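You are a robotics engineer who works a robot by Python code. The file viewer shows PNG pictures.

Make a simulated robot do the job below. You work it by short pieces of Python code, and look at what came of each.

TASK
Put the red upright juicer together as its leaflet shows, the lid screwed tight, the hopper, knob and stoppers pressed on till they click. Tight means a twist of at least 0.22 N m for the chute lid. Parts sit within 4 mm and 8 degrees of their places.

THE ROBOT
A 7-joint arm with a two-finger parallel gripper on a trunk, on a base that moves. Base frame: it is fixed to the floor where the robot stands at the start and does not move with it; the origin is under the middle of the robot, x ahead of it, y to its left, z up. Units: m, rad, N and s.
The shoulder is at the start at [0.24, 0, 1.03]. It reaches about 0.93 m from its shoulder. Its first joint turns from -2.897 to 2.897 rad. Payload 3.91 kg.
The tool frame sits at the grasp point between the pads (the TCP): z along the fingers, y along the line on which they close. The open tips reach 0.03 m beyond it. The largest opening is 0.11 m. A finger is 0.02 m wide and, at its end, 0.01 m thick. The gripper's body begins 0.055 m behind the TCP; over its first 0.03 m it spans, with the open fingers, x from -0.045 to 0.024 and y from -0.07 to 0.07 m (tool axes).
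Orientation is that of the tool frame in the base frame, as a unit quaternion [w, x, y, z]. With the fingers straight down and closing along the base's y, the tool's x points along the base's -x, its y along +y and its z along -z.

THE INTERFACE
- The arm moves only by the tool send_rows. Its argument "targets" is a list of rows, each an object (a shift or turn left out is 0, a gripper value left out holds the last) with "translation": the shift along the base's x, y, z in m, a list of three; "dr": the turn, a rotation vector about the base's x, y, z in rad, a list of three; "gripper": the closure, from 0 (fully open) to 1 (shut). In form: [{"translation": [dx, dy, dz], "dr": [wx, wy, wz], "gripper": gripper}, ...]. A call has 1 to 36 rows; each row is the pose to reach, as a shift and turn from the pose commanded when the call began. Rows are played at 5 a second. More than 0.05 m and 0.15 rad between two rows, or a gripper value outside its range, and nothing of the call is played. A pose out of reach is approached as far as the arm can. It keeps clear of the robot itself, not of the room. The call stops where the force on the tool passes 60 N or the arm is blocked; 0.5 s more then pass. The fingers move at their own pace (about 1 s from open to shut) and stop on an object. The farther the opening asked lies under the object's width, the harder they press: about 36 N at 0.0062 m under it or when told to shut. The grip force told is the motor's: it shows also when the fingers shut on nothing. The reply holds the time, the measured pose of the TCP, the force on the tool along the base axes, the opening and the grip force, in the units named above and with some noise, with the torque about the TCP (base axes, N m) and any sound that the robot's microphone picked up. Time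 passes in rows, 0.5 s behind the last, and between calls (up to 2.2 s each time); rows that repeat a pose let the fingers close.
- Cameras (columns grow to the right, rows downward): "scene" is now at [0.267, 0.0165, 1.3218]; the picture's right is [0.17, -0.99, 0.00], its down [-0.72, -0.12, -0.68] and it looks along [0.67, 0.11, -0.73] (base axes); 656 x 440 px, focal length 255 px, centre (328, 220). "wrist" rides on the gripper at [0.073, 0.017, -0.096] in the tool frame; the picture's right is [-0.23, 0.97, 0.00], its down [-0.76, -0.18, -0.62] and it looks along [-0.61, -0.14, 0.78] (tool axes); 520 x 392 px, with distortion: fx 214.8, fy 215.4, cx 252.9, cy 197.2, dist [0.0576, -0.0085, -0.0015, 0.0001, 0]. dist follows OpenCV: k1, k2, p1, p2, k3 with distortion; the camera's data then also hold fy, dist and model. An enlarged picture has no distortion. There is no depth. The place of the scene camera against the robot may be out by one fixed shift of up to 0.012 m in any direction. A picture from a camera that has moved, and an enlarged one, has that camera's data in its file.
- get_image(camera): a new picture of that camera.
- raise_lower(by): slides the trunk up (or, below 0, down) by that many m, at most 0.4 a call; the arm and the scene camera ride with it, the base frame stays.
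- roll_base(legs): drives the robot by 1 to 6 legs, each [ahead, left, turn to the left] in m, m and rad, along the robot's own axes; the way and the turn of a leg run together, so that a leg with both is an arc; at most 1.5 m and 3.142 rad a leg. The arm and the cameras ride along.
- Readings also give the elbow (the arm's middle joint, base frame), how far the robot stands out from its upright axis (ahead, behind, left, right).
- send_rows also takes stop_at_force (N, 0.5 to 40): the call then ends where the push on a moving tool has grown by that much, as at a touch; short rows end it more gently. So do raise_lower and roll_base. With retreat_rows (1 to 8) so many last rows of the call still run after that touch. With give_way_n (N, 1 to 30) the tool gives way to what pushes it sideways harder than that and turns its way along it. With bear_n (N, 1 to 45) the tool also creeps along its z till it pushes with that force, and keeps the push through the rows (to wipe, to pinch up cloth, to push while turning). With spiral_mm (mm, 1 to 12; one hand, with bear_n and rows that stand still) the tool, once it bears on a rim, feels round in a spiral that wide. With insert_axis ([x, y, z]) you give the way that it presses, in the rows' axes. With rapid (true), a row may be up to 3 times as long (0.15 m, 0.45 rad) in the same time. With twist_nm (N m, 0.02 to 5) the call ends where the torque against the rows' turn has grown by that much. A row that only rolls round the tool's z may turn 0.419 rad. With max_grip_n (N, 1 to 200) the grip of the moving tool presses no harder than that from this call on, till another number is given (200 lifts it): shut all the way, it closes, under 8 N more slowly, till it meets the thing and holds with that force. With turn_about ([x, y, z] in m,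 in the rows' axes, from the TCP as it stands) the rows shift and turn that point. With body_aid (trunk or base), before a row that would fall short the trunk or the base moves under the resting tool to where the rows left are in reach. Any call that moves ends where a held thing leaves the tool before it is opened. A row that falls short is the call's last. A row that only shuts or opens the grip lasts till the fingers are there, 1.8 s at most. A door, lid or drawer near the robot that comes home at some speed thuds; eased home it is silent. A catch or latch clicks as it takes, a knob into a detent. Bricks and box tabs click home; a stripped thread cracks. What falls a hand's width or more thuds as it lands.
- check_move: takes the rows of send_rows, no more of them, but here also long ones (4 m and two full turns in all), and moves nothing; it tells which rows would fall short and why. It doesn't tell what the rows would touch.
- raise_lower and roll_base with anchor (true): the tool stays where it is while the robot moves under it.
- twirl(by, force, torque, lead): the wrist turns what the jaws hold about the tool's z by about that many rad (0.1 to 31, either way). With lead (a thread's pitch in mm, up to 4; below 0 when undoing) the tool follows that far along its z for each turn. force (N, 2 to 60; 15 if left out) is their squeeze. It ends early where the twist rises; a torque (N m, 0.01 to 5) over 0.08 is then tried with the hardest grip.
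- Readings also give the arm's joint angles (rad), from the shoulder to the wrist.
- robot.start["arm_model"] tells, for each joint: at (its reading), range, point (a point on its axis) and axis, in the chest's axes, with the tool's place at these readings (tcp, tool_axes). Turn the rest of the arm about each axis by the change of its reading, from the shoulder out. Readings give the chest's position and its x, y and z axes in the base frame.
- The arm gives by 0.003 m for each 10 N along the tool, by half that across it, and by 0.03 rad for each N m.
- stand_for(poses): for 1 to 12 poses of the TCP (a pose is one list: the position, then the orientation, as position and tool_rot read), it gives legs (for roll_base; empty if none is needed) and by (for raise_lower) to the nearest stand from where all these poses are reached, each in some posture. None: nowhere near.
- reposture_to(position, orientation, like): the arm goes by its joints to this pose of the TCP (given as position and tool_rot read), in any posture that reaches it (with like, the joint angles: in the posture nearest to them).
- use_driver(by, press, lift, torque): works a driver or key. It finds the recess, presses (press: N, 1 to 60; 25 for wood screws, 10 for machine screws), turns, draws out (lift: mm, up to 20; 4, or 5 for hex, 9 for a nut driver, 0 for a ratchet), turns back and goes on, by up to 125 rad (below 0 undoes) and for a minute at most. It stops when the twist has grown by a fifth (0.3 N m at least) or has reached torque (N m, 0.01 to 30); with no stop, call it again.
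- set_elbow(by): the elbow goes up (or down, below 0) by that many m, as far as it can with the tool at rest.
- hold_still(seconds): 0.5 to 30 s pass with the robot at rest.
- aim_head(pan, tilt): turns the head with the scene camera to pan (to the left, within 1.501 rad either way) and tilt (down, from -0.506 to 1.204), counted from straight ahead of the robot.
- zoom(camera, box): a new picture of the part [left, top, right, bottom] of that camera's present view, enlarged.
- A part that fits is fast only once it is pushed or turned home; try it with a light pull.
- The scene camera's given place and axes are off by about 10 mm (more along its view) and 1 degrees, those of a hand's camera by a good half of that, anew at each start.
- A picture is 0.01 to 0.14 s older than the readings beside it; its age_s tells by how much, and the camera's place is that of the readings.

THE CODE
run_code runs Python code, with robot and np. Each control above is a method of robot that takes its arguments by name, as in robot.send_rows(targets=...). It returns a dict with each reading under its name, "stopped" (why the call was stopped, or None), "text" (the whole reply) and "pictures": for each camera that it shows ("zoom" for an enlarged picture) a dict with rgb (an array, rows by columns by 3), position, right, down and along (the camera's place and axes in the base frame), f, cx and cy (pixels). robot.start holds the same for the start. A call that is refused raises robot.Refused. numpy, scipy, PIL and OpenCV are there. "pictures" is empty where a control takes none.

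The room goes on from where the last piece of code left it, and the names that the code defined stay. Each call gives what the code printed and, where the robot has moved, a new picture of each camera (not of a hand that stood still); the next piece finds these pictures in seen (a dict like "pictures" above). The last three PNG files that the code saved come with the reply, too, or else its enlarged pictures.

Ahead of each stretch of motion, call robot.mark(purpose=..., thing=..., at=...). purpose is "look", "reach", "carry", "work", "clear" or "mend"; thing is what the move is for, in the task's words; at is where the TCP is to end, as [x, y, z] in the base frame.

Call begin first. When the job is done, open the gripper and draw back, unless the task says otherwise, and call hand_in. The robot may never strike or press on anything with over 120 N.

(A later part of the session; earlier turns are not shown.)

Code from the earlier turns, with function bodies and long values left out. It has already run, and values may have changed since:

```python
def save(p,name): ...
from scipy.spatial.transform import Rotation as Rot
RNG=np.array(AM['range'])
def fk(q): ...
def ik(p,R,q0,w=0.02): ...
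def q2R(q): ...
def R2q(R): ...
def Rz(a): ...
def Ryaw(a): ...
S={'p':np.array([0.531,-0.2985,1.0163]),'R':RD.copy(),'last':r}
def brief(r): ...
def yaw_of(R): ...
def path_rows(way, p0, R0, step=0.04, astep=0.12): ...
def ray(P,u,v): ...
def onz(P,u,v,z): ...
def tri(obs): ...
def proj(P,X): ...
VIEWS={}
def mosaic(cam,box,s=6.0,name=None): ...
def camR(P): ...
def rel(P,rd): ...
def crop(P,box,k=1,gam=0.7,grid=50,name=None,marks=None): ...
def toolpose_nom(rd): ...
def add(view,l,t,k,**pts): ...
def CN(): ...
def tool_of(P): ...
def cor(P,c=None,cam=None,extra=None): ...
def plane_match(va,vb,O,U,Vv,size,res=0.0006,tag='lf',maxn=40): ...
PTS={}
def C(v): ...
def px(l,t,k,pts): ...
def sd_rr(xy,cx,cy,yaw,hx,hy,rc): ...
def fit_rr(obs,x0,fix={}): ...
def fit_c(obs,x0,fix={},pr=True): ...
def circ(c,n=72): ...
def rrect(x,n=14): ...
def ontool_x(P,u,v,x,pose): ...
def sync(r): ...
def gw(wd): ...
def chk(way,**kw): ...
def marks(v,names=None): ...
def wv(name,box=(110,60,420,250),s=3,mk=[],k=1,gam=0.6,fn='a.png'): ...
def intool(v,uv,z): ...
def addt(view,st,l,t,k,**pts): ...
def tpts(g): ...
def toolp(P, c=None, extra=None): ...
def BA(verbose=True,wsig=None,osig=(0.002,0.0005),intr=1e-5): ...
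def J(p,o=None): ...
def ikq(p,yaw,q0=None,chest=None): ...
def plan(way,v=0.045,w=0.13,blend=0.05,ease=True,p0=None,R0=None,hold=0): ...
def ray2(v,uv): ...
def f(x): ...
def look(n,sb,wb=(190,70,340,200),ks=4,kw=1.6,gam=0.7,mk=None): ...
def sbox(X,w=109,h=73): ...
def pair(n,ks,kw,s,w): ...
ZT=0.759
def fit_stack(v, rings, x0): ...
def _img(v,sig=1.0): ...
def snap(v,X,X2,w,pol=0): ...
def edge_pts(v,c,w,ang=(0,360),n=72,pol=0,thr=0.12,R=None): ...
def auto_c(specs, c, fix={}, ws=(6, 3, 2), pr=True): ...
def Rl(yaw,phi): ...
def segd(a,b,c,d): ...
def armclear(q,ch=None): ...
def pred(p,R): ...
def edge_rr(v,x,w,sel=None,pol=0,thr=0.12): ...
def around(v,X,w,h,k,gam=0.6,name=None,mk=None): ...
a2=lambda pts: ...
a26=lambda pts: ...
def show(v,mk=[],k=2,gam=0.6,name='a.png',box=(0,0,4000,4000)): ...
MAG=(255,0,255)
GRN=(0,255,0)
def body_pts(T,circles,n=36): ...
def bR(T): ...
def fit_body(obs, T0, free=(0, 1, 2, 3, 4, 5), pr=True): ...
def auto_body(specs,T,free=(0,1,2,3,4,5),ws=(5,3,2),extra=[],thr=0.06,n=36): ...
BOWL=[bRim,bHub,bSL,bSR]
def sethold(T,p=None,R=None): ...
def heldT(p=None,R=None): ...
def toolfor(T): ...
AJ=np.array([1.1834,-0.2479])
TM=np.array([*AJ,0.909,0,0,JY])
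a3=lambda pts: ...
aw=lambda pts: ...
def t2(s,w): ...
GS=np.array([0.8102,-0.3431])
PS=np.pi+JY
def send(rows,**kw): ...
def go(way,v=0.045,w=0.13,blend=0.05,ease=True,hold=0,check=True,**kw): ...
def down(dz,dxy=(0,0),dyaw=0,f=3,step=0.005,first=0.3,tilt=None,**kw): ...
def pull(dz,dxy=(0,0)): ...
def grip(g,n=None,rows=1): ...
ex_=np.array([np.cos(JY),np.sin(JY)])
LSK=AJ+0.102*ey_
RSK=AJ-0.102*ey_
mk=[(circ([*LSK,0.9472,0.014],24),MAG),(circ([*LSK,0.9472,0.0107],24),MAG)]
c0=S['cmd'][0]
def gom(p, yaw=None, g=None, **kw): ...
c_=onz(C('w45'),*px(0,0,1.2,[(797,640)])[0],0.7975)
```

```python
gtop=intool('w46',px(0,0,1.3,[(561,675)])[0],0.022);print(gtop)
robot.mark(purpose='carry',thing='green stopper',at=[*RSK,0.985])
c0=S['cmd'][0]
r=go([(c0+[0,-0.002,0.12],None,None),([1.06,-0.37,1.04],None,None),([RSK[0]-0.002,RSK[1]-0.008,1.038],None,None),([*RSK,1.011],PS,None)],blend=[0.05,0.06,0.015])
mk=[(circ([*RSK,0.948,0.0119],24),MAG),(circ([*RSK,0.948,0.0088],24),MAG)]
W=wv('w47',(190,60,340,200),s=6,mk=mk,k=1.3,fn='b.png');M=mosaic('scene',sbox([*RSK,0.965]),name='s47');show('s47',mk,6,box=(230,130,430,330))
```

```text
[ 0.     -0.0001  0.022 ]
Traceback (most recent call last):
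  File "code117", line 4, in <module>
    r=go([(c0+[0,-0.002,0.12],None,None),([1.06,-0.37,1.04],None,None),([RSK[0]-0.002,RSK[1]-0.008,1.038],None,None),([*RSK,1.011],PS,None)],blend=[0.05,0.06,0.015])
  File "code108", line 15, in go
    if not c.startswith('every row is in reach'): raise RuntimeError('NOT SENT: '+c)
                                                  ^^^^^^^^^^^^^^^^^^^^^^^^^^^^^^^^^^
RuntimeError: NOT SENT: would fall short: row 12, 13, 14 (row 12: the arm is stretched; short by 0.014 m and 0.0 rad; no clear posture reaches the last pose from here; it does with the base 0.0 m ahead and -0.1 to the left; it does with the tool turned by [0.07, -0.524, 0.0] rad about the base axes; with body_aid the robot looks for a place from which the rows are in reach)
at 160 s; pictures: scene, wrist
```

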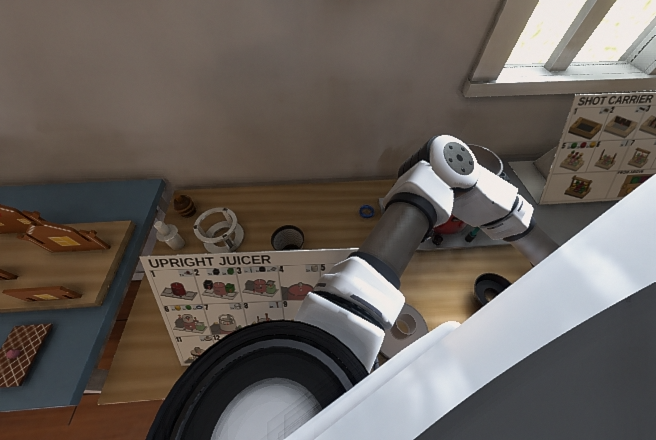

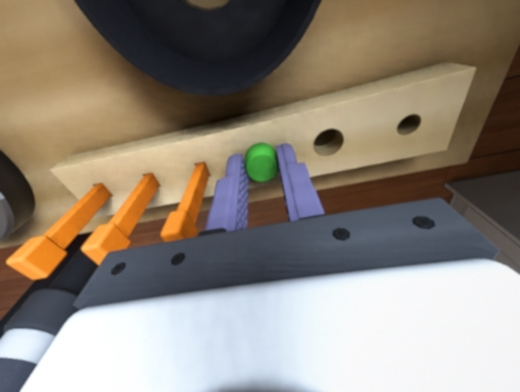

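```python
q=np.array(S['last']['joint angles']);p_,R_,pts=fk(q);print(pts.round(3),p_,RNG)
print('upper',np.linalg.norm(pts[3]-pts[1]),'fore',np.linalg.norm(pts[5]-pts[3]),'hand',np.linalg.norm(p_-pts[5]))
Rc_=np.array(S['last']['chest axes']).T;ch=np.array(S['last']['chest position']);sh=Rc_@pts[1]+ch;print('shoulder',sh)
def reach_ok(p,R):
    cp,cR=S['cmd'];t=robot.check_move(targets=[{'translation':[0,0,0.15]},{'translation':(np.array(p)-cp).tolist(),'dr':Rot.from_matrix(R@cR.T).as_rotvec().tolist()}])['text'];return t
for z in (0.87,1.0,1.1,1.15,1.21):
    p=[*(sh[:2]+0.78*np.array([np.cos(-0.5),np.sin(-0.5)])),z];print(z,reach_ok(p,Ryaw(PS))[:110])
```

```text
[[ 0.1    0.     0.1  ]
 [ 0.1    0.     0.   ]
 [ 0.155 -0.093  0.007]
 [ 0.257 -0.326  0.008]
 [ 0.175 -0.4   -0.039]
 [-0.03  -0.49  -0.14 ]
 [-0.03  -0.49  -0.21 ]] [-0.0297 -0.4897 -0.3451] [[-2.8623  2.8623]
 [-1.1519  2.1642]
 [-2.5656  2.5656]
 [ 0.0349  2.5656]
 [-2.8623  2.8623]
 [-2.0071  2.0071]
 [-3.002   3.002 ]]
upper 0.3617699152242306 fore 0.36175344068605625 hand 0.20499999911162134
shoulder [0.6419 0.1346 1.164 ]
0.87 would fall short: row 2 (row 2: the arm is stretched; short by 0.083 m and 0.0 rad; no clear posture reaches t
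1.0 would fall short: row 2 (row 2: the arm is stretched; short by 0.08 m and 0.0 rad; no clear posture reaches th
1.1 would fall short: row 2 (row 2: the arm is stretched; short by 0.095 m and 0.0 rad; no clear posture reaches t
1.15 would fall short: row 2 (row 2: the arm is stretched; short by 0.108 m and 0.0 rad; no clear posture reaches t
1.21 would fall short: row 2 (row 2: the arm is stretched; short by 0.129 m and 0.0 rad; no clear posture reaches t
at 160 s; pictures: scene, wrist
```

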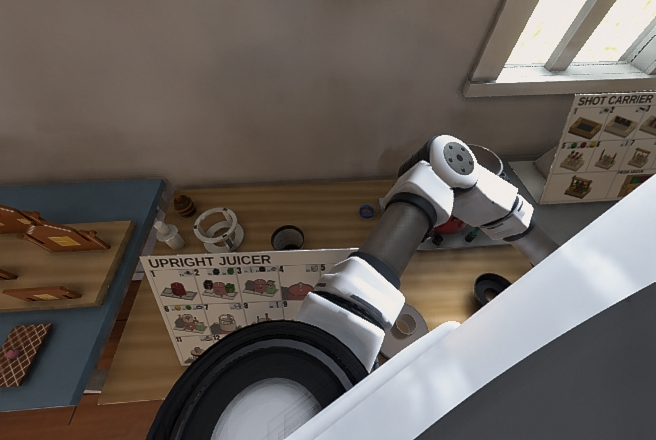

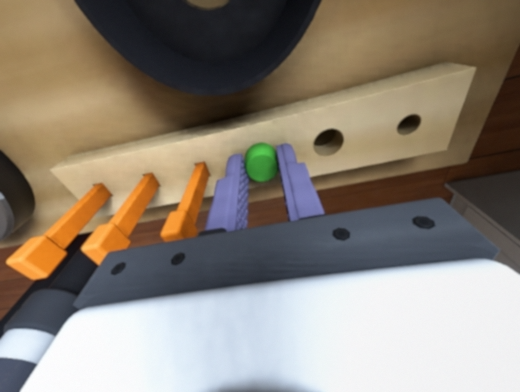

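```python
def quat(R): x,y,z,w=Rot.from_matrix(R).as_quat();return [w,x,y,z]
def pose(p,R): return [float(a) for a in p]+quat(R)
R0_=Ryaw(PS)
PO=dict(rsk=pose([RSK[0],RSK[1]-0.008,1.04],R0_),top=pose([*AJ,1.21],R0_),back=pose([*(AJ+0.054*ex_),1.12],R0_),aug=pose([1.157,0.596,0.875],R0_),lid=pose([0.825,-0.068,0.84],Ryaw(2.0)),wip=pose([0.794,-0.214,0.87],R0_),push=pose([1.0315,0.582,0.875],R0_))
for ks in (list(PO),['rsk','top','back','lid','wip'],['rsk'],['lid'],['top','aug','lid']):
    r_=robot.stand_for(poses=[PO[k] for k in ks]);print(ks,r_['text'])
crop(VIEWS['w39b'],[0,0,3000,3000],1,0.7,name='a.png');show('w45d',[],1.5,name='b.png')
```

```text
['rsk', 'top', 'back', 'aug', 'lid', 'wip', 'push'] legs: None
by: None
['rsk', 'top', 'back', 'lid', 'wip'] legs: [[-0.3, -0.375, 0.0], [0.0, 0.0, -0.524]]
by: 0.0
['rsk'] legs: [[0.0, -0.15, 0.0], [0.0, 0.0, -0.262]]
by: 0.0
['lid'] legs: []
by: 0.0
['top', 'aug', 'lid'] legs: None
by: None
at 160 s; pictures: scene, wrist, a.png, b.png
```

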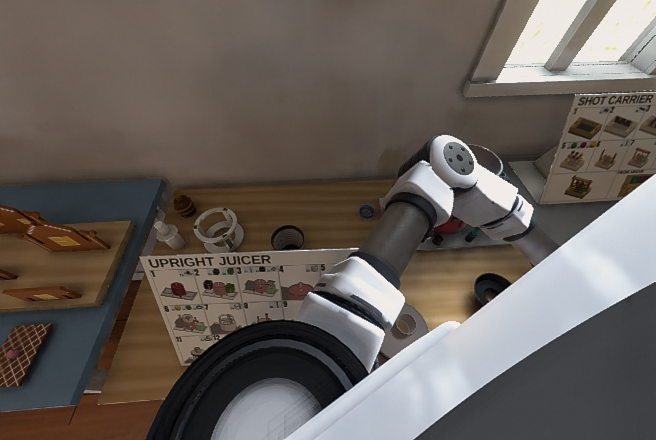

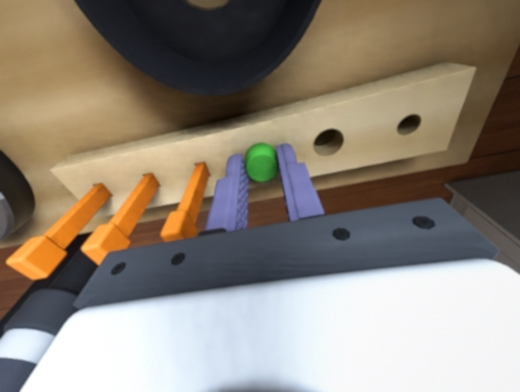

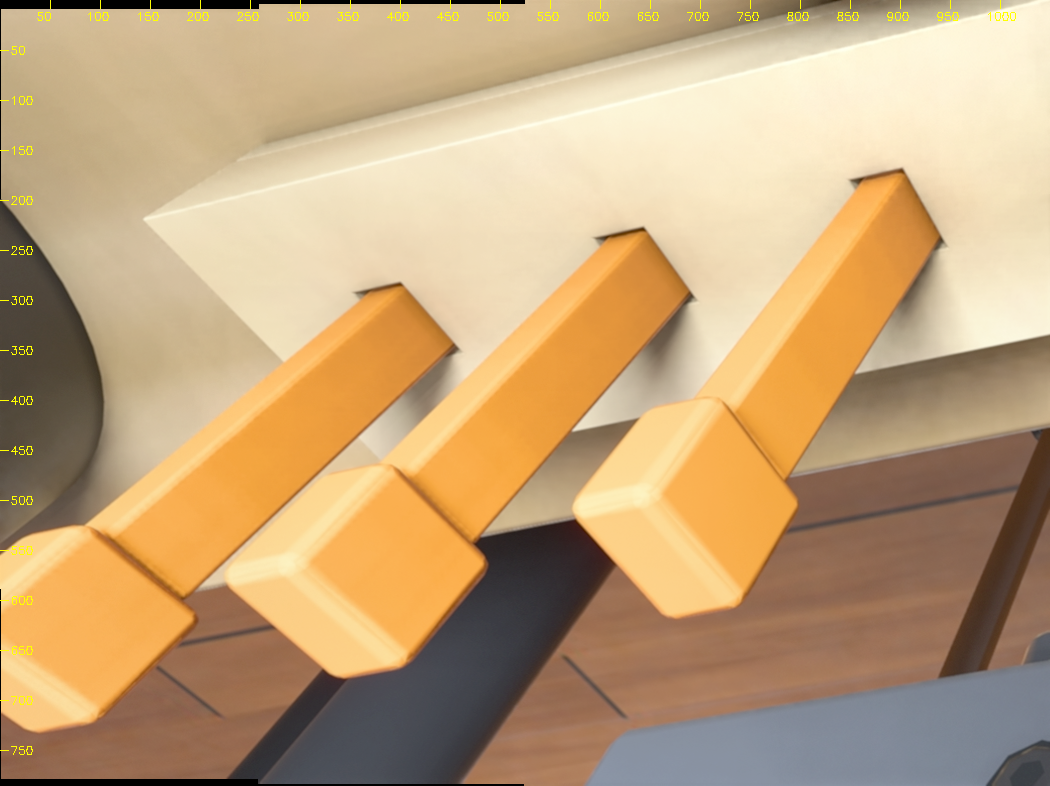

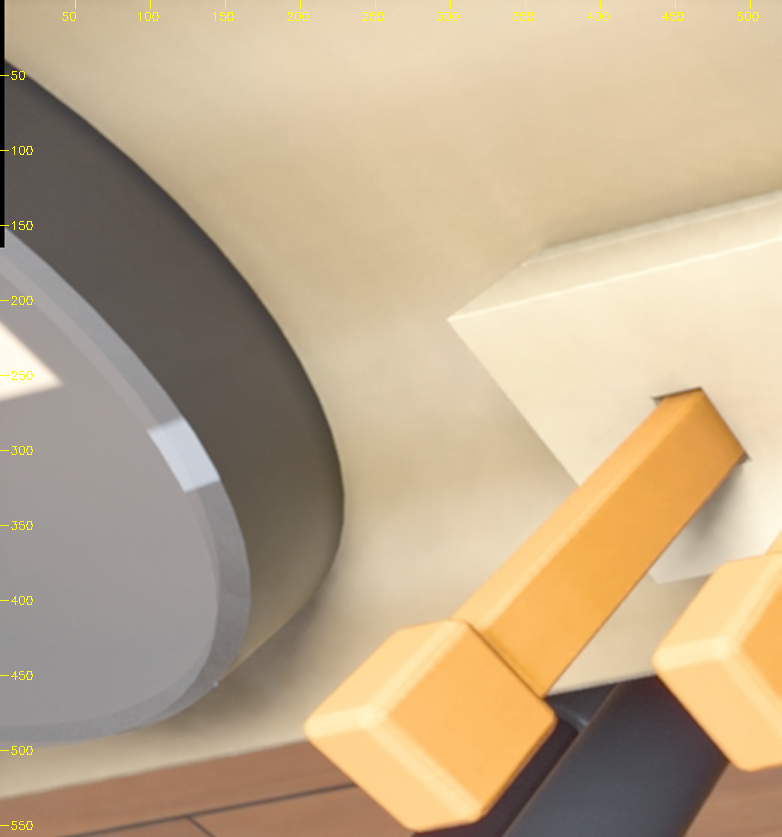

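```python
robot.mark(purpose='carry',thing='green stopper',at=[*RSK,0.985])
c0=S['cmd'][0]
r=go([(c0+[0,-0.002,0.12],None,None),([1.06,-0.37,1.04],None,None)],blend=0.05)
r=sync(robot.roll_base(legs=[[0,0,-0.24]],anchor=True));S['cmd']=None
print(r['robot x, y, heading'] if 'robot x, y, heading' in r else r['text'])
M=mosaic('scene',sbox([*AJ,0.93],200,130),name='s47');show('s47',[(body_pts(TM,BOWL),MAG),(np.array([PTS[k] for k in PTS if k[:2]!='lf']),GRN)],1.5)
```

```text
t 162.7 TCP [ 1.0592 -0.3697  1.0393] yaw -3.017 z [-0.0004  0.0008] F [0.2, 0.2, -0.4] T [-0.02, -0.01, -0.02] w 0.0224 ff 36.1 stop: None
  q [0.958, 1.813, 1.749, 1.045, 1.272, 1.545, -1.503] elb [0.9568, -0.0185, 1.2413] chest [0.5593, 0.0784, 1.164]
  >> joints allow a turn about the tool's z of: [4.538, -1.571]
  meas-cmd mm [-0.8  0.3 -0.7] [0.0008 0.0004 0.0021]
t 165.1 TCP [ 1.0584 -0.3717  1.0398] yaw -3.020 z [-0.0008 -0.0013] F [-0.4, 0.7, 0.2] T [0.0, 0.02, 0.0] w 0.0224 ff 36.1 stop: None
  q [0.538, 1.868, 1.724, 1.363, 1.248, 1.487, -1.628] elb [0.9999, -0.0151, 1.2652] chest [0.5746, 0.0477, 1.1638]
[0.4421, -0.0021, 0.352]
at 165 s; pictures: scene, wrist, a.png
```

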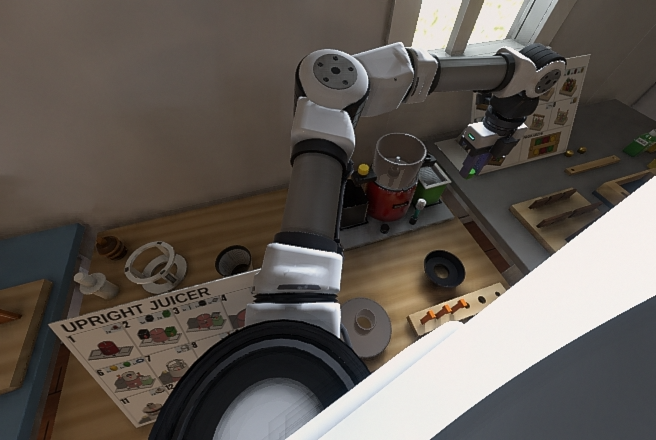

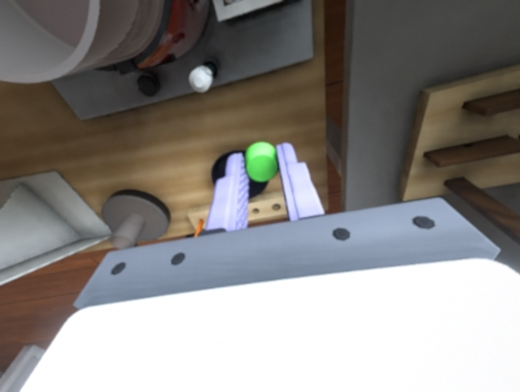

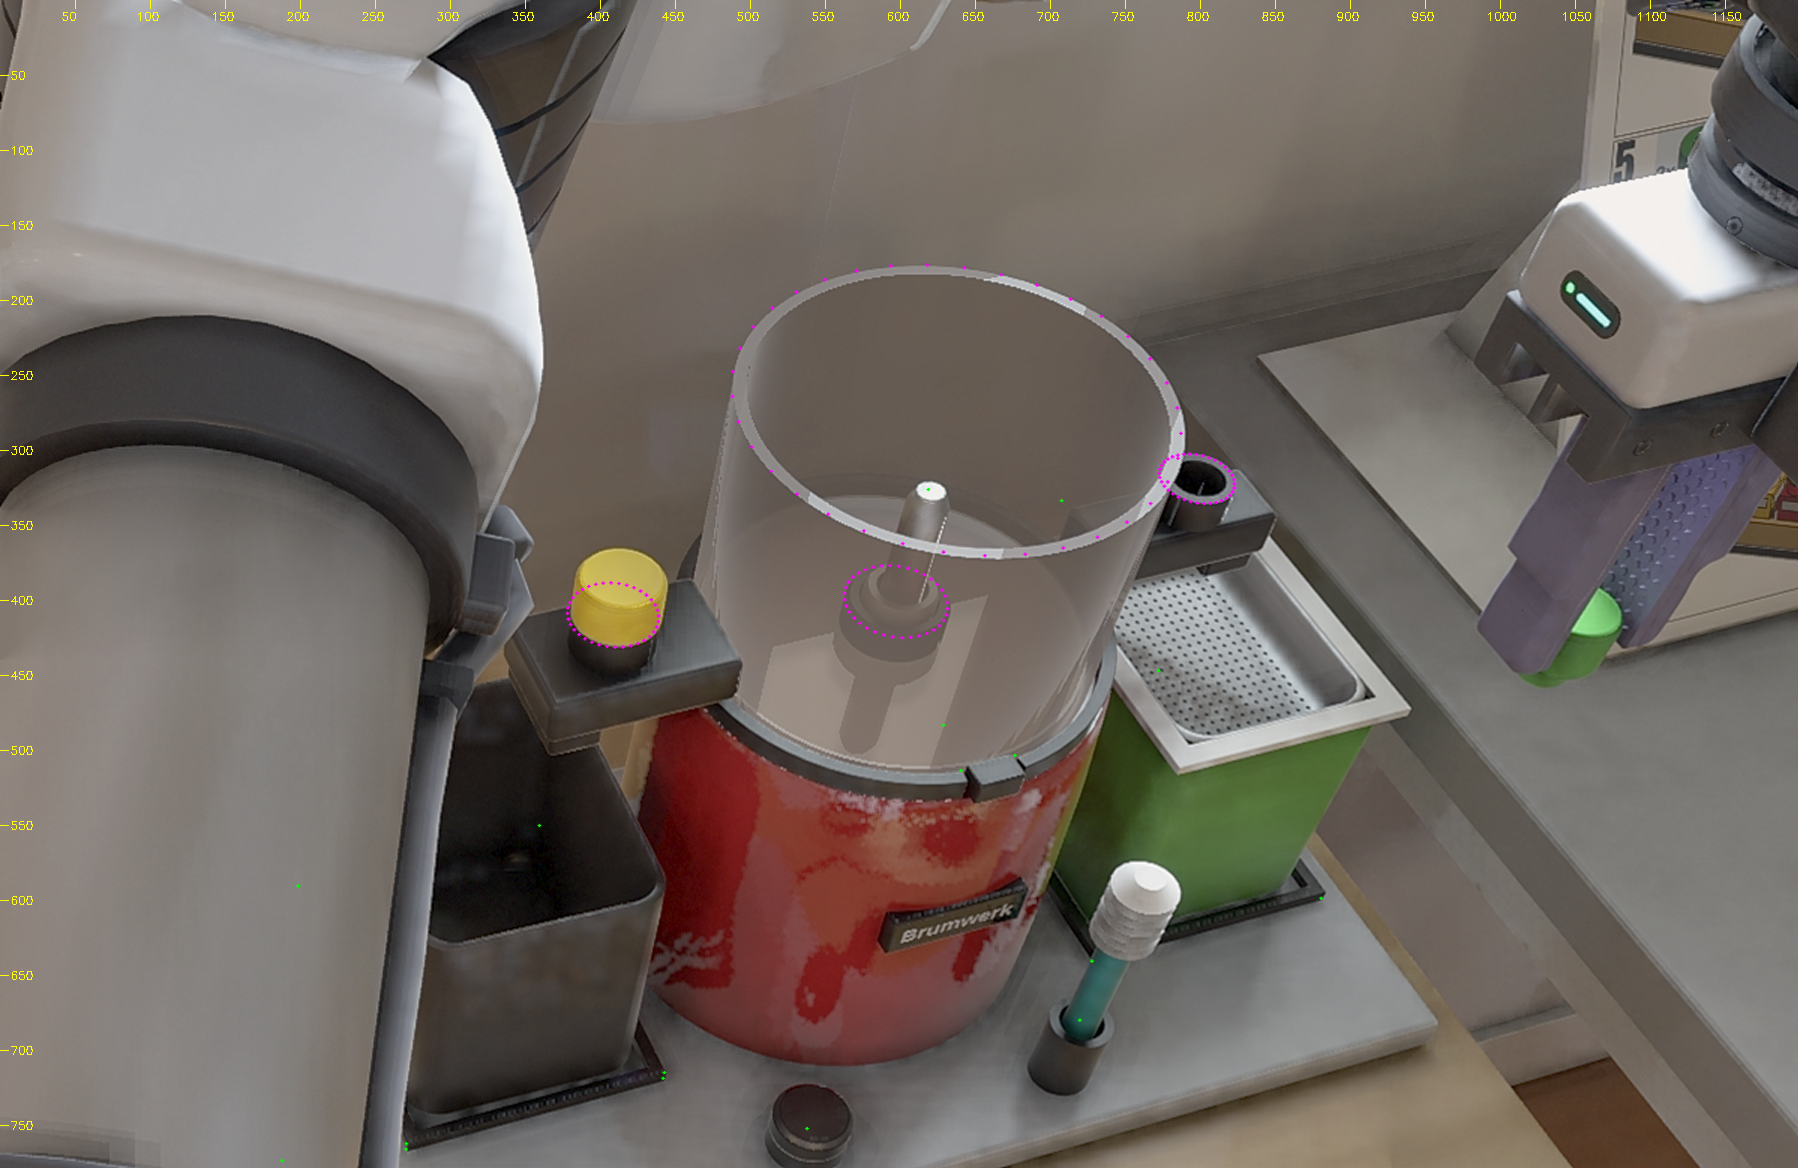

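```python
mosaic('scene',[325,240,520,370],name='s47r');mosaic('scene',[65,225,265,310],name='s47l')
r=go([([RSK[0]-0.002,RSK[1]-0.008,1.038],None,None),([*RSK,1.008],PS,None)],v=0.035,blend=0.015)
mk=[(circ([*RSK,0.948,0.0119],24),MAG),(circ([*RSK,0.948,0.0088],24),MAG)]
W=wv('w48',(190,60,340,200),s=6,mk=mk,k=1.3,fn='b.png');M=mosaic('scene',sbox([*RSK,0.965]),name='s48');show('s48',mk,6,box=(230,130,430,330))
```

```text
t 167.1 TCP [ 1.1951 -0.3502  1.0074] yaw -3.022 z [-0.0002 -0.0014] F [0.4, -0.8, 0.0] T [0.02, 0.04, 0.01] w 0.0224 ff 36.2 stop: None
  q [0.616, 1.749, 1.784, 0.873, 1.299, 1.525, -1.227] elb [1.0043, -0.0414, 1.2199] chest [0.5746, 0.048, 1.1638]
  >> joints allow a turn about the tool's z of: [4.189, -1.745]
  meas-cmd mm [-0.8 -1.1 -0.6] [-0.0014  0.0002 -0.0034]
at 167 s; pictures: scene, wrist, b.png, a.png
```

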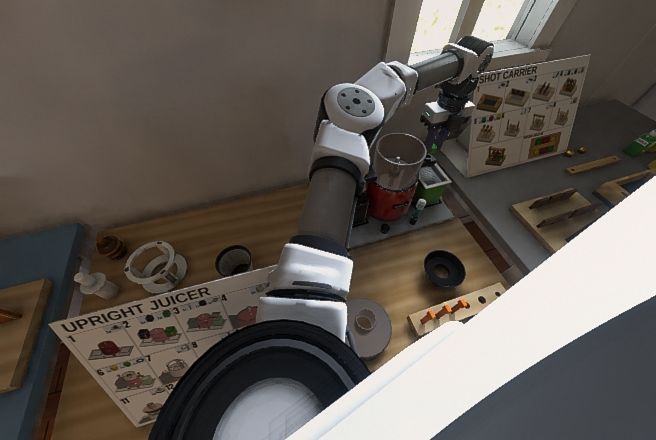

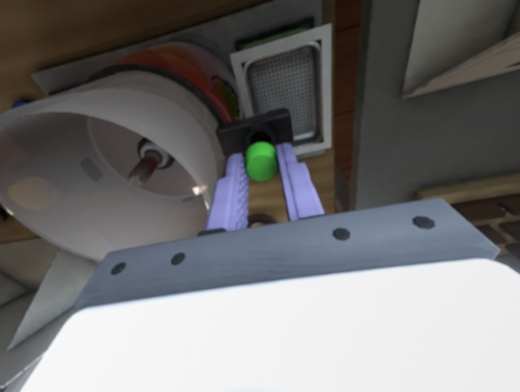

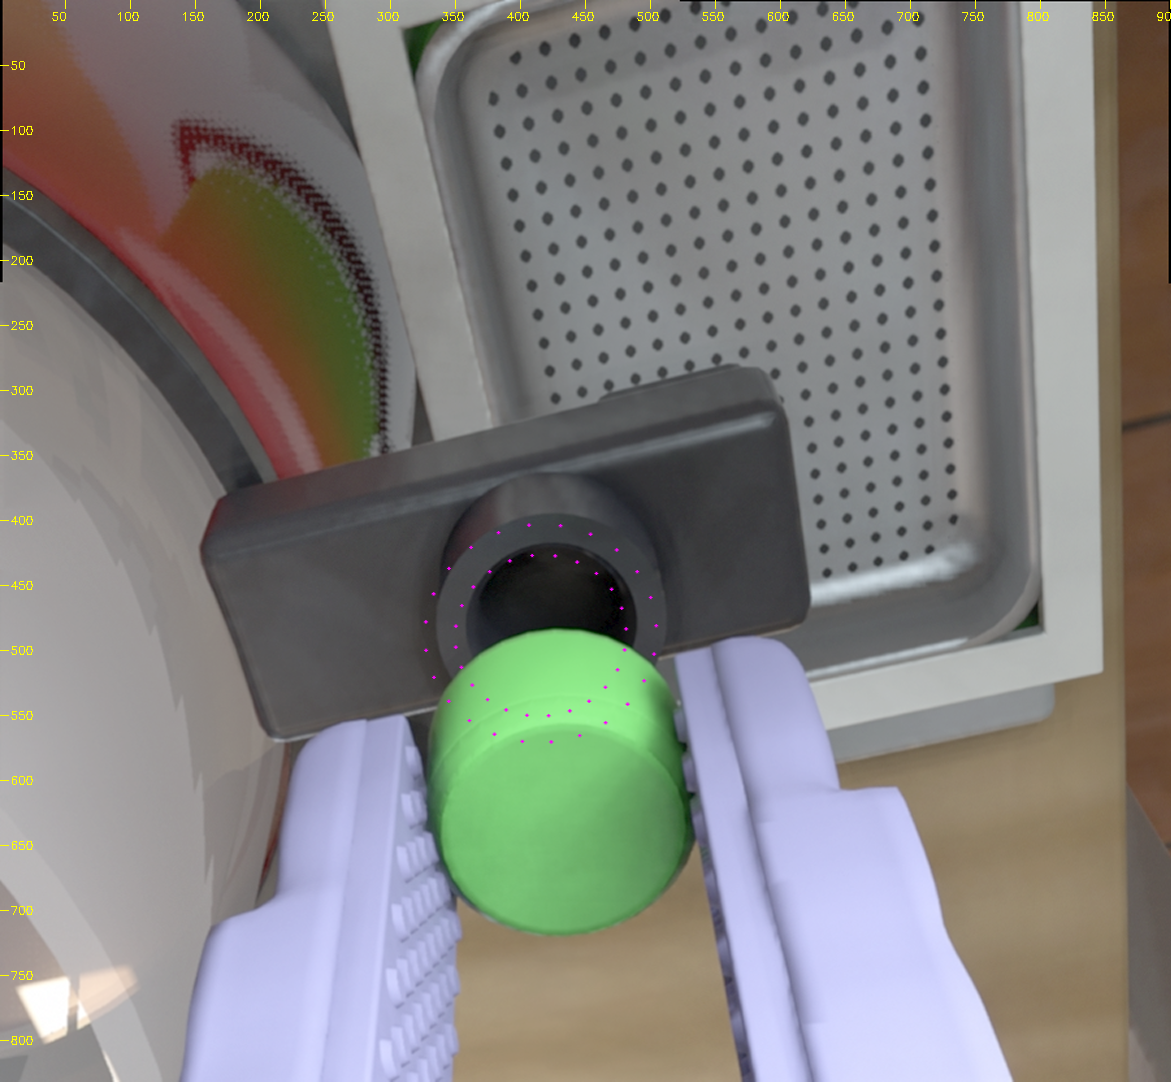

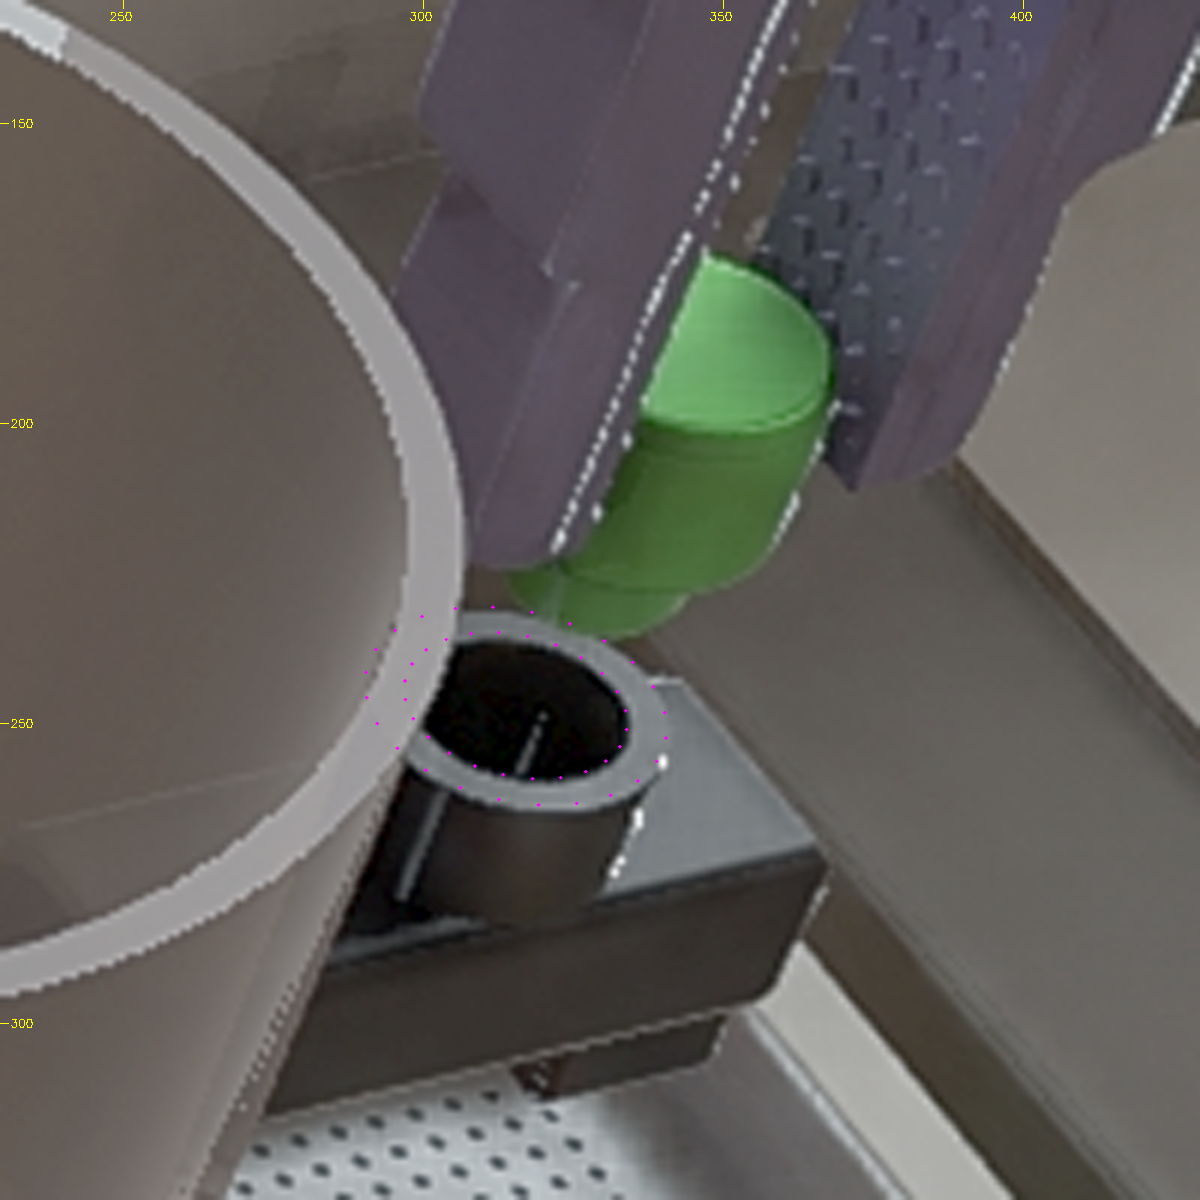

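```python
zs=0.948
sw=auto_c([('w48',(-90,100),1)],[RSK[0]+0.001,RSK[1]-0.001,zs,0.0088],fix={'z':zs,'r':0.0088})
ss=auto_c([('s48',(170,400),1)],[*RSK,zs,0.0088],fix={'z':zs,'r':0.0088})
for dz in (0.021,0.022,0.023):
    top_w=onz(C('w48'),*px(0,0,1.3,[(562,828)])[0],S['p'][2]-dz)
    ts=fit_c([('s48',px(230,130,6,[(712,254),(780,288),(832,360),(805,412),(720,432),(645,415)]))],[*top_w,0.0105],fix={'z':top_w[2]-0.0005,'r':0.0107},pr=False)
    print(dz,'rel w',(top_w[:2]-sw[:2])*1000,'rel s',(ts[:2]-ss[:2])*1000)
```

```text
{'cx': 1.1969, 'cy': -0.3504, 'z': 0.948, 'r': 0.0088} res rms 0.11 n 71
{'cx': 1.1952, 'cy': -0.3489, 'z': 0.948, 'r': 0.0088} res rms 0.25 n 65
0.021 rel w [-1.257   0.2484] rel s [-1.4773 -0.6295]
0.022 rel w [-1.8406  0.2672] rel s [-0.3894 -1.5129]
0.023 rel w [-2.4243  0.286 ] rel s [ 0.6979 -2.396 ]
at 167 s; pictures: none, as the robot has not moved
```

```python
robot.mark(purpose='work',thing='green stopper',at=[*RSK,0.985])
r=down(0.030,(0.0012,0.0),f=6,step=0.0035,first=0.22)
W=wv('w49',(190,60,340,200),s=6,k=1.3,fn='b.png');M=mosaic('scene',sbox([*RSK,0.965]),name='s49');show('s49',[],6,box=(230,130,430,330))
```

```text
t 169.6 TCP [ 1.1965 -0.3486  0.9853] yaw -3.022 z [ 0.001  -0.0053] F [-0.9, -0.4, 1.1] T [-0.13, -0.03, 0.01] w 0.0224 ff 36.2 stop: stopped in row 9: the force on the tool changed by as much as was asked; the commanded pose now lies on the row's line, as far along as the tool got
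  q [0.614, 1.716, 1.794, 0.874, 1.312, 1.491, -1.227] elb [1.0076, -0.0422, 1.2086] chest [0.5745, 0.048, 1.1637]
  >> joints allow a turn about the tool's z of: [4.189, -1.745]
  >> heard: snap
  >> stopped in row 9: the force on the tool changed by as much as was asked; the commanded pose now lies on the row's line, as far along as the tool got
at 170 s; pictures: scene, wrist, b.png, a.png
```

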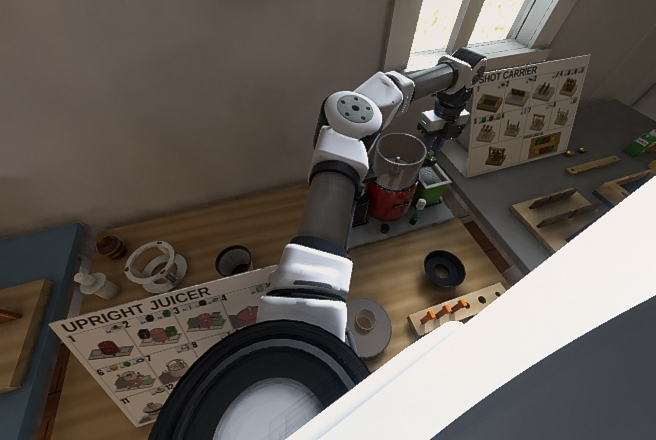

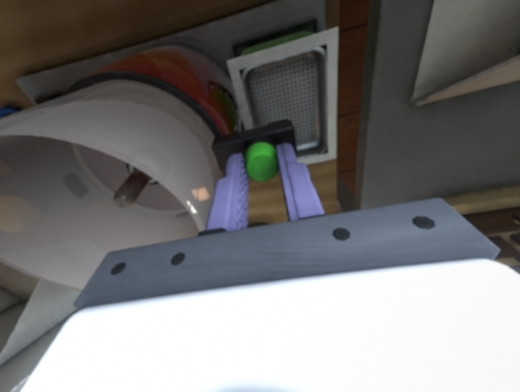

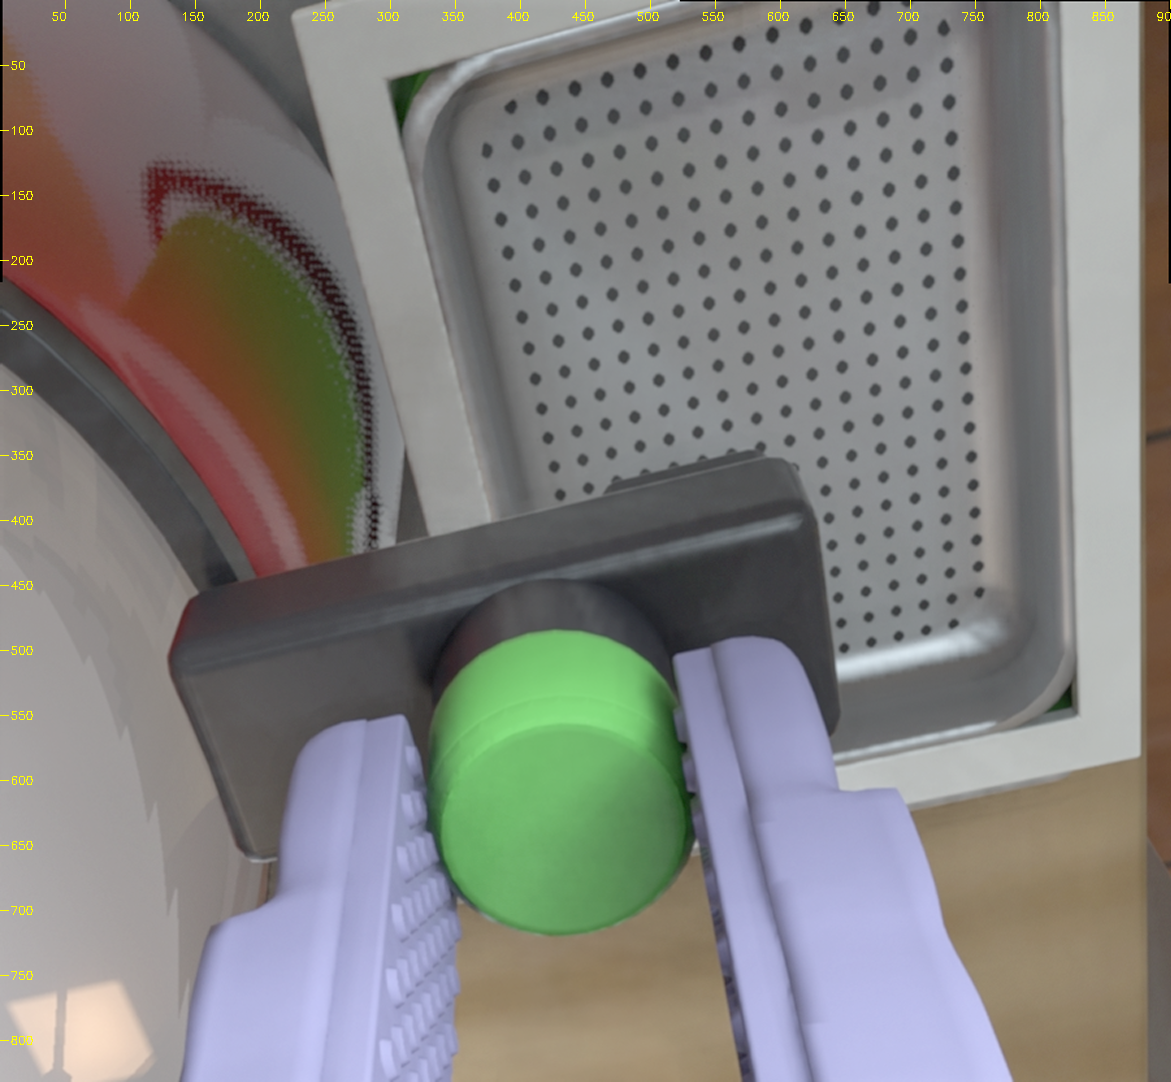

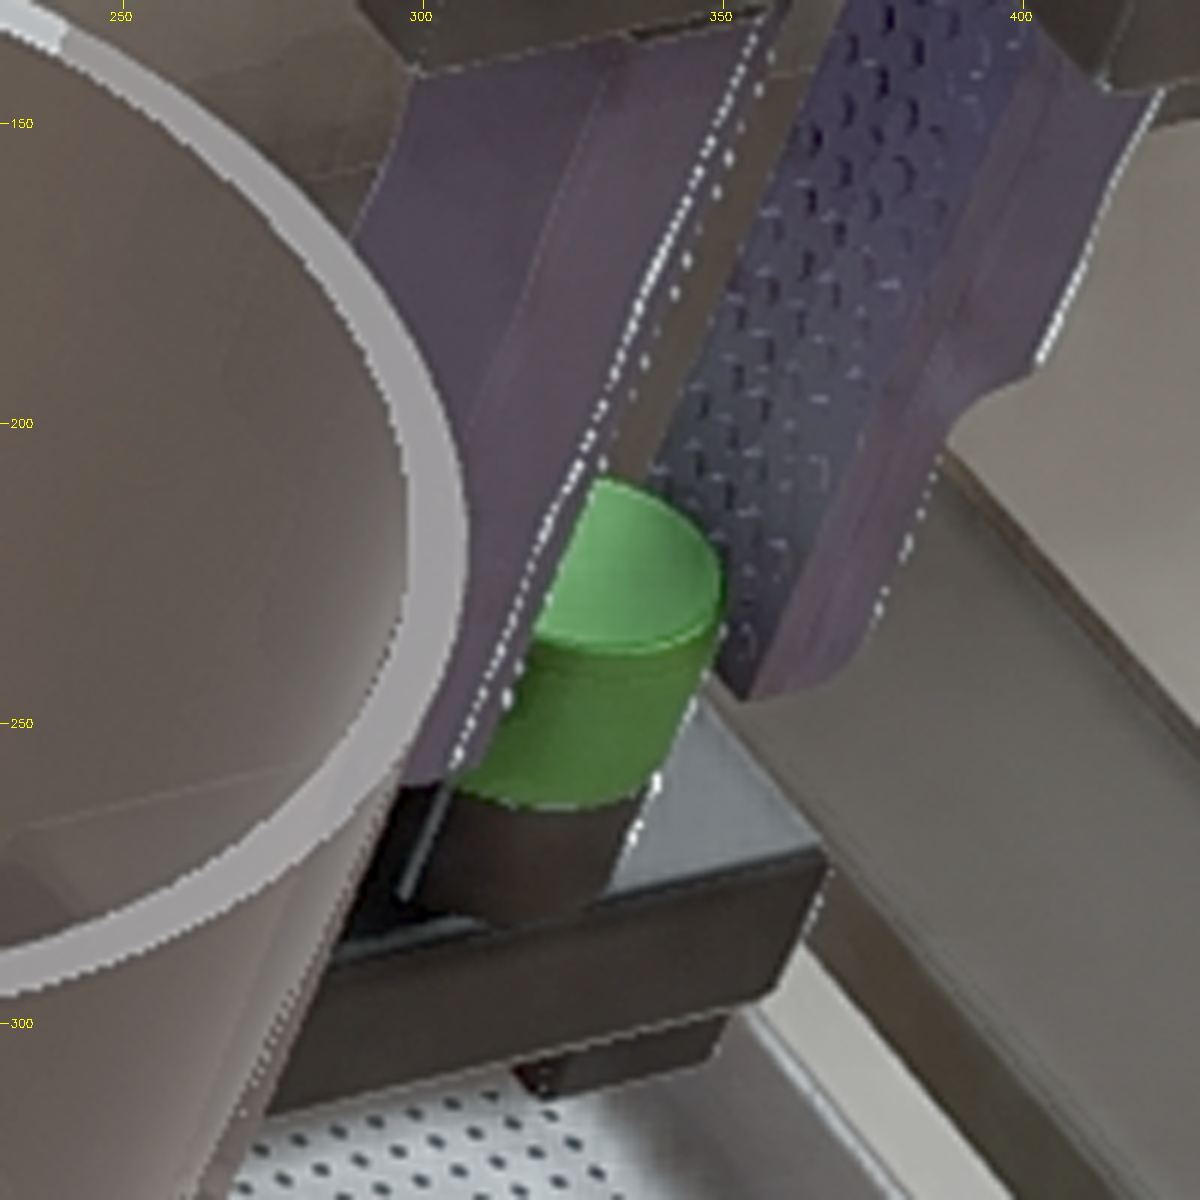

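```python
r=pull(0.0015)
RG=[1.19,0.0,0.765]
around('s26',RG,200,150,7,name='a.png');around('w26',RG,300,280,4,name='b.png');
```

```text
t 170.4 TCP [ 1.1968 -0.3484  0.9854] yaw -3.021 z [ 0.0014 -0.0036] F [-0.4, 0.4, -2.7] T [-0.21, 0.0, 0.01] w 0.0224 ff 35.8 stop: None
  q [0.614, 1.717, 1.796, 0.874, 1.314, 1.491, -1.229] elb [1.0032, -0.0421, 1.2104] chest [0.5748, 0.0479, 1.1637]
  >> joints allow a turn about the tool's z of: [4.189, -1.745]
  meas-cmd mm [ 0.3  0.2 -1.4] [ 0.0017 -0.0004  0.0006]
s26 l,t 1257 255 k 7
w26 l,t 1268 165 k 4
at 170 s; pictures: scene, wrist, a.png, b.png
```

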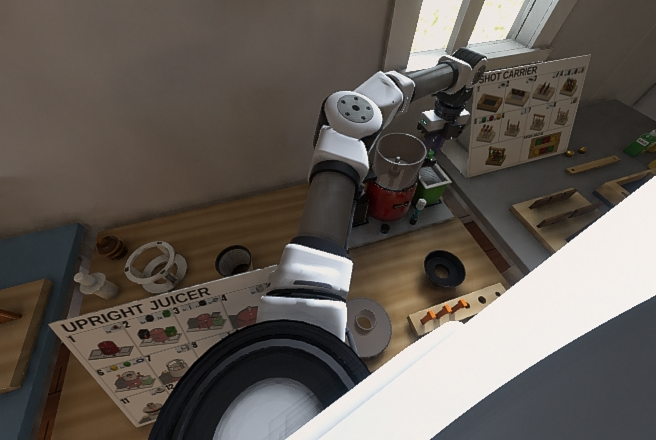

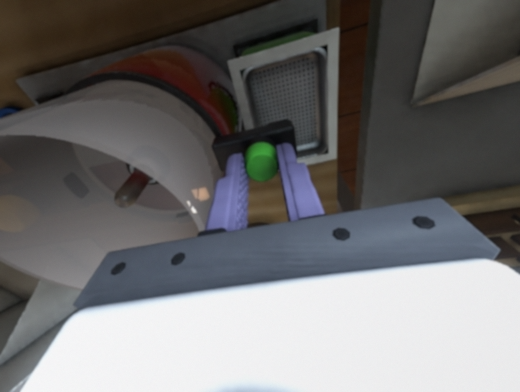

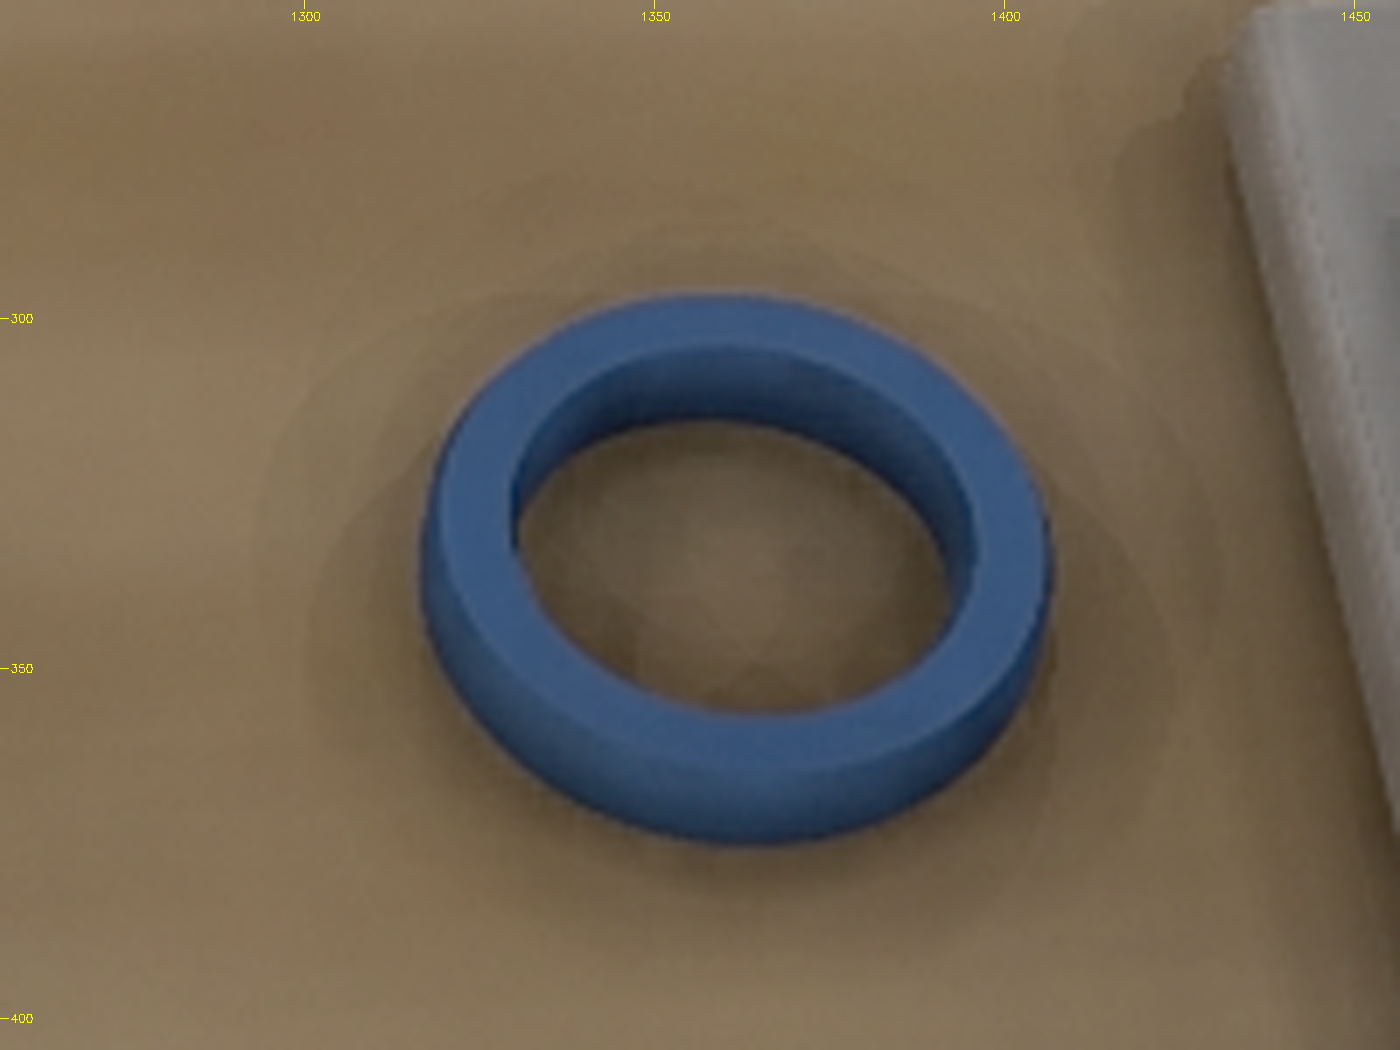

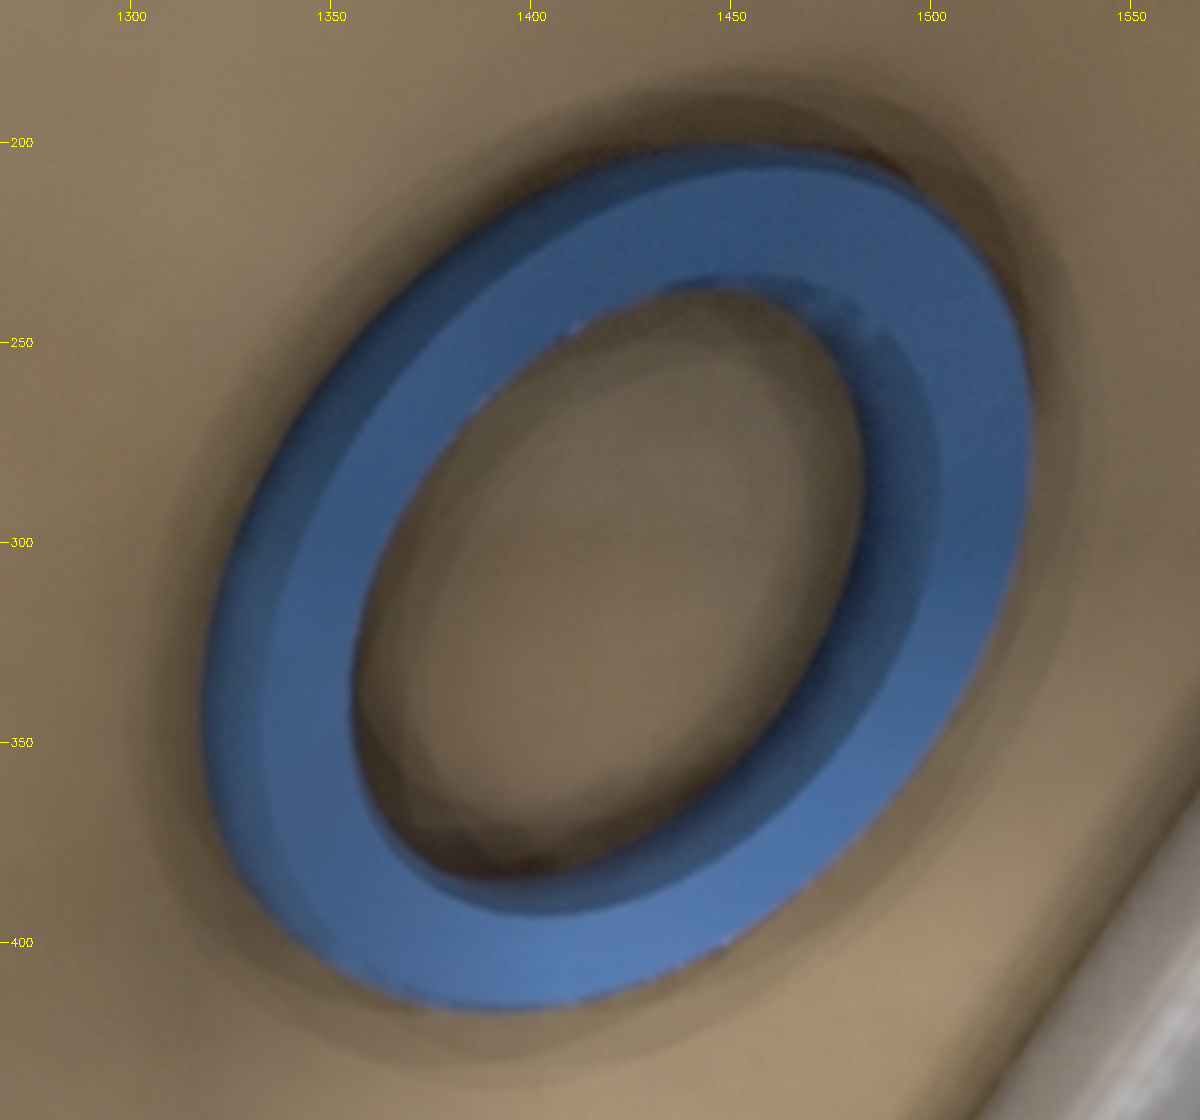

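```python
a_=lambda p:px(1257,255,7,p);b_=lambda p:px(1268,165,4,p)
ro=fit_c([('s26',a_([(715,291),(440,500),(770,772),(1043,555),(900,340),(540,345)])),('w26',b_([(785,166),(262,740),(510,1010),(1033,430),(725,942),(470,320)]))],[1.19,0,0.767,0.023])
ri=fit_c([('s26',a_([(720,346),(511,510),(765,716),(977,545)])),('w26',b_([(760,274),(352,700),(535,914),(941,480),(485,400)]))],[1.19,0,0.767,0.018],fix={'z':ro[2]})
rb=fit_c([('s26',a_([(750,848),(418,570),(1055,570),(520,760),(950,780)]))],[*ro[:2],ZT,0.023],fix={'cx':ro[0],'cy':ro[1]})
print('J',J(ro[:2],AJ))
print('plate edge',[J(onz(C('s26'),*uv,z),AJ).round(1) for uv,z in zip(a_([(1228,110),(1399,820)]),(ZT+0.002,ZT+0.002))])
print('black cup top corners',[J(onz(C('s44'),*uv,0.873),AJ).round(1) for uv in px(0,0,2,[(192,590),(265,860)])])
```

```text
{'cx': 1.1885, 'cy': -0.0027, 'z': 0.7676, 'r': 0.0239} res [ 0.1  0.3  0.1 -0.4 -0.2 -0.2  0.4 -0.1  0.2  0.4 -0.  -0.6]
{'cx': 1.1887, 'cy': -0.0026, 'z': 0.7676, 'r': 0.0184} res [-0.3  0.1  0.3 -0.1  0.1 -0.2 -0.2  0.2  0. ]
{'cx': 1.1885, 'cy': -0.0027, 'z': 0.7605, 'r': 0.0255} res [ 0.7 -0.4  0.3  0.  -0.7]
J [ 35.0469 242.7608]
plate edge [array([ 80.3, 194.4]), array([  7.9, 194.4])]
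black cup top corners [array([ 45., 176.]), array([-41.5, 177.5])]
at 170 s; pictures: none, as the robot has not moved
```

```python
FRc=[1.065,0.449,0.80]
around('s32b',FRc,420,400,3,name='a.png');around('w32b',FRc,760,640,2,name='b.png');around('w34b',FRc,800,600,2,name='c.png');
```

```text
s32b l,t 264 127 k 3
w32b l,t 110 16 k 2
w34b l,t 0 75 k 2
at 170 s; pictures: a.png, b.png, c.png
```

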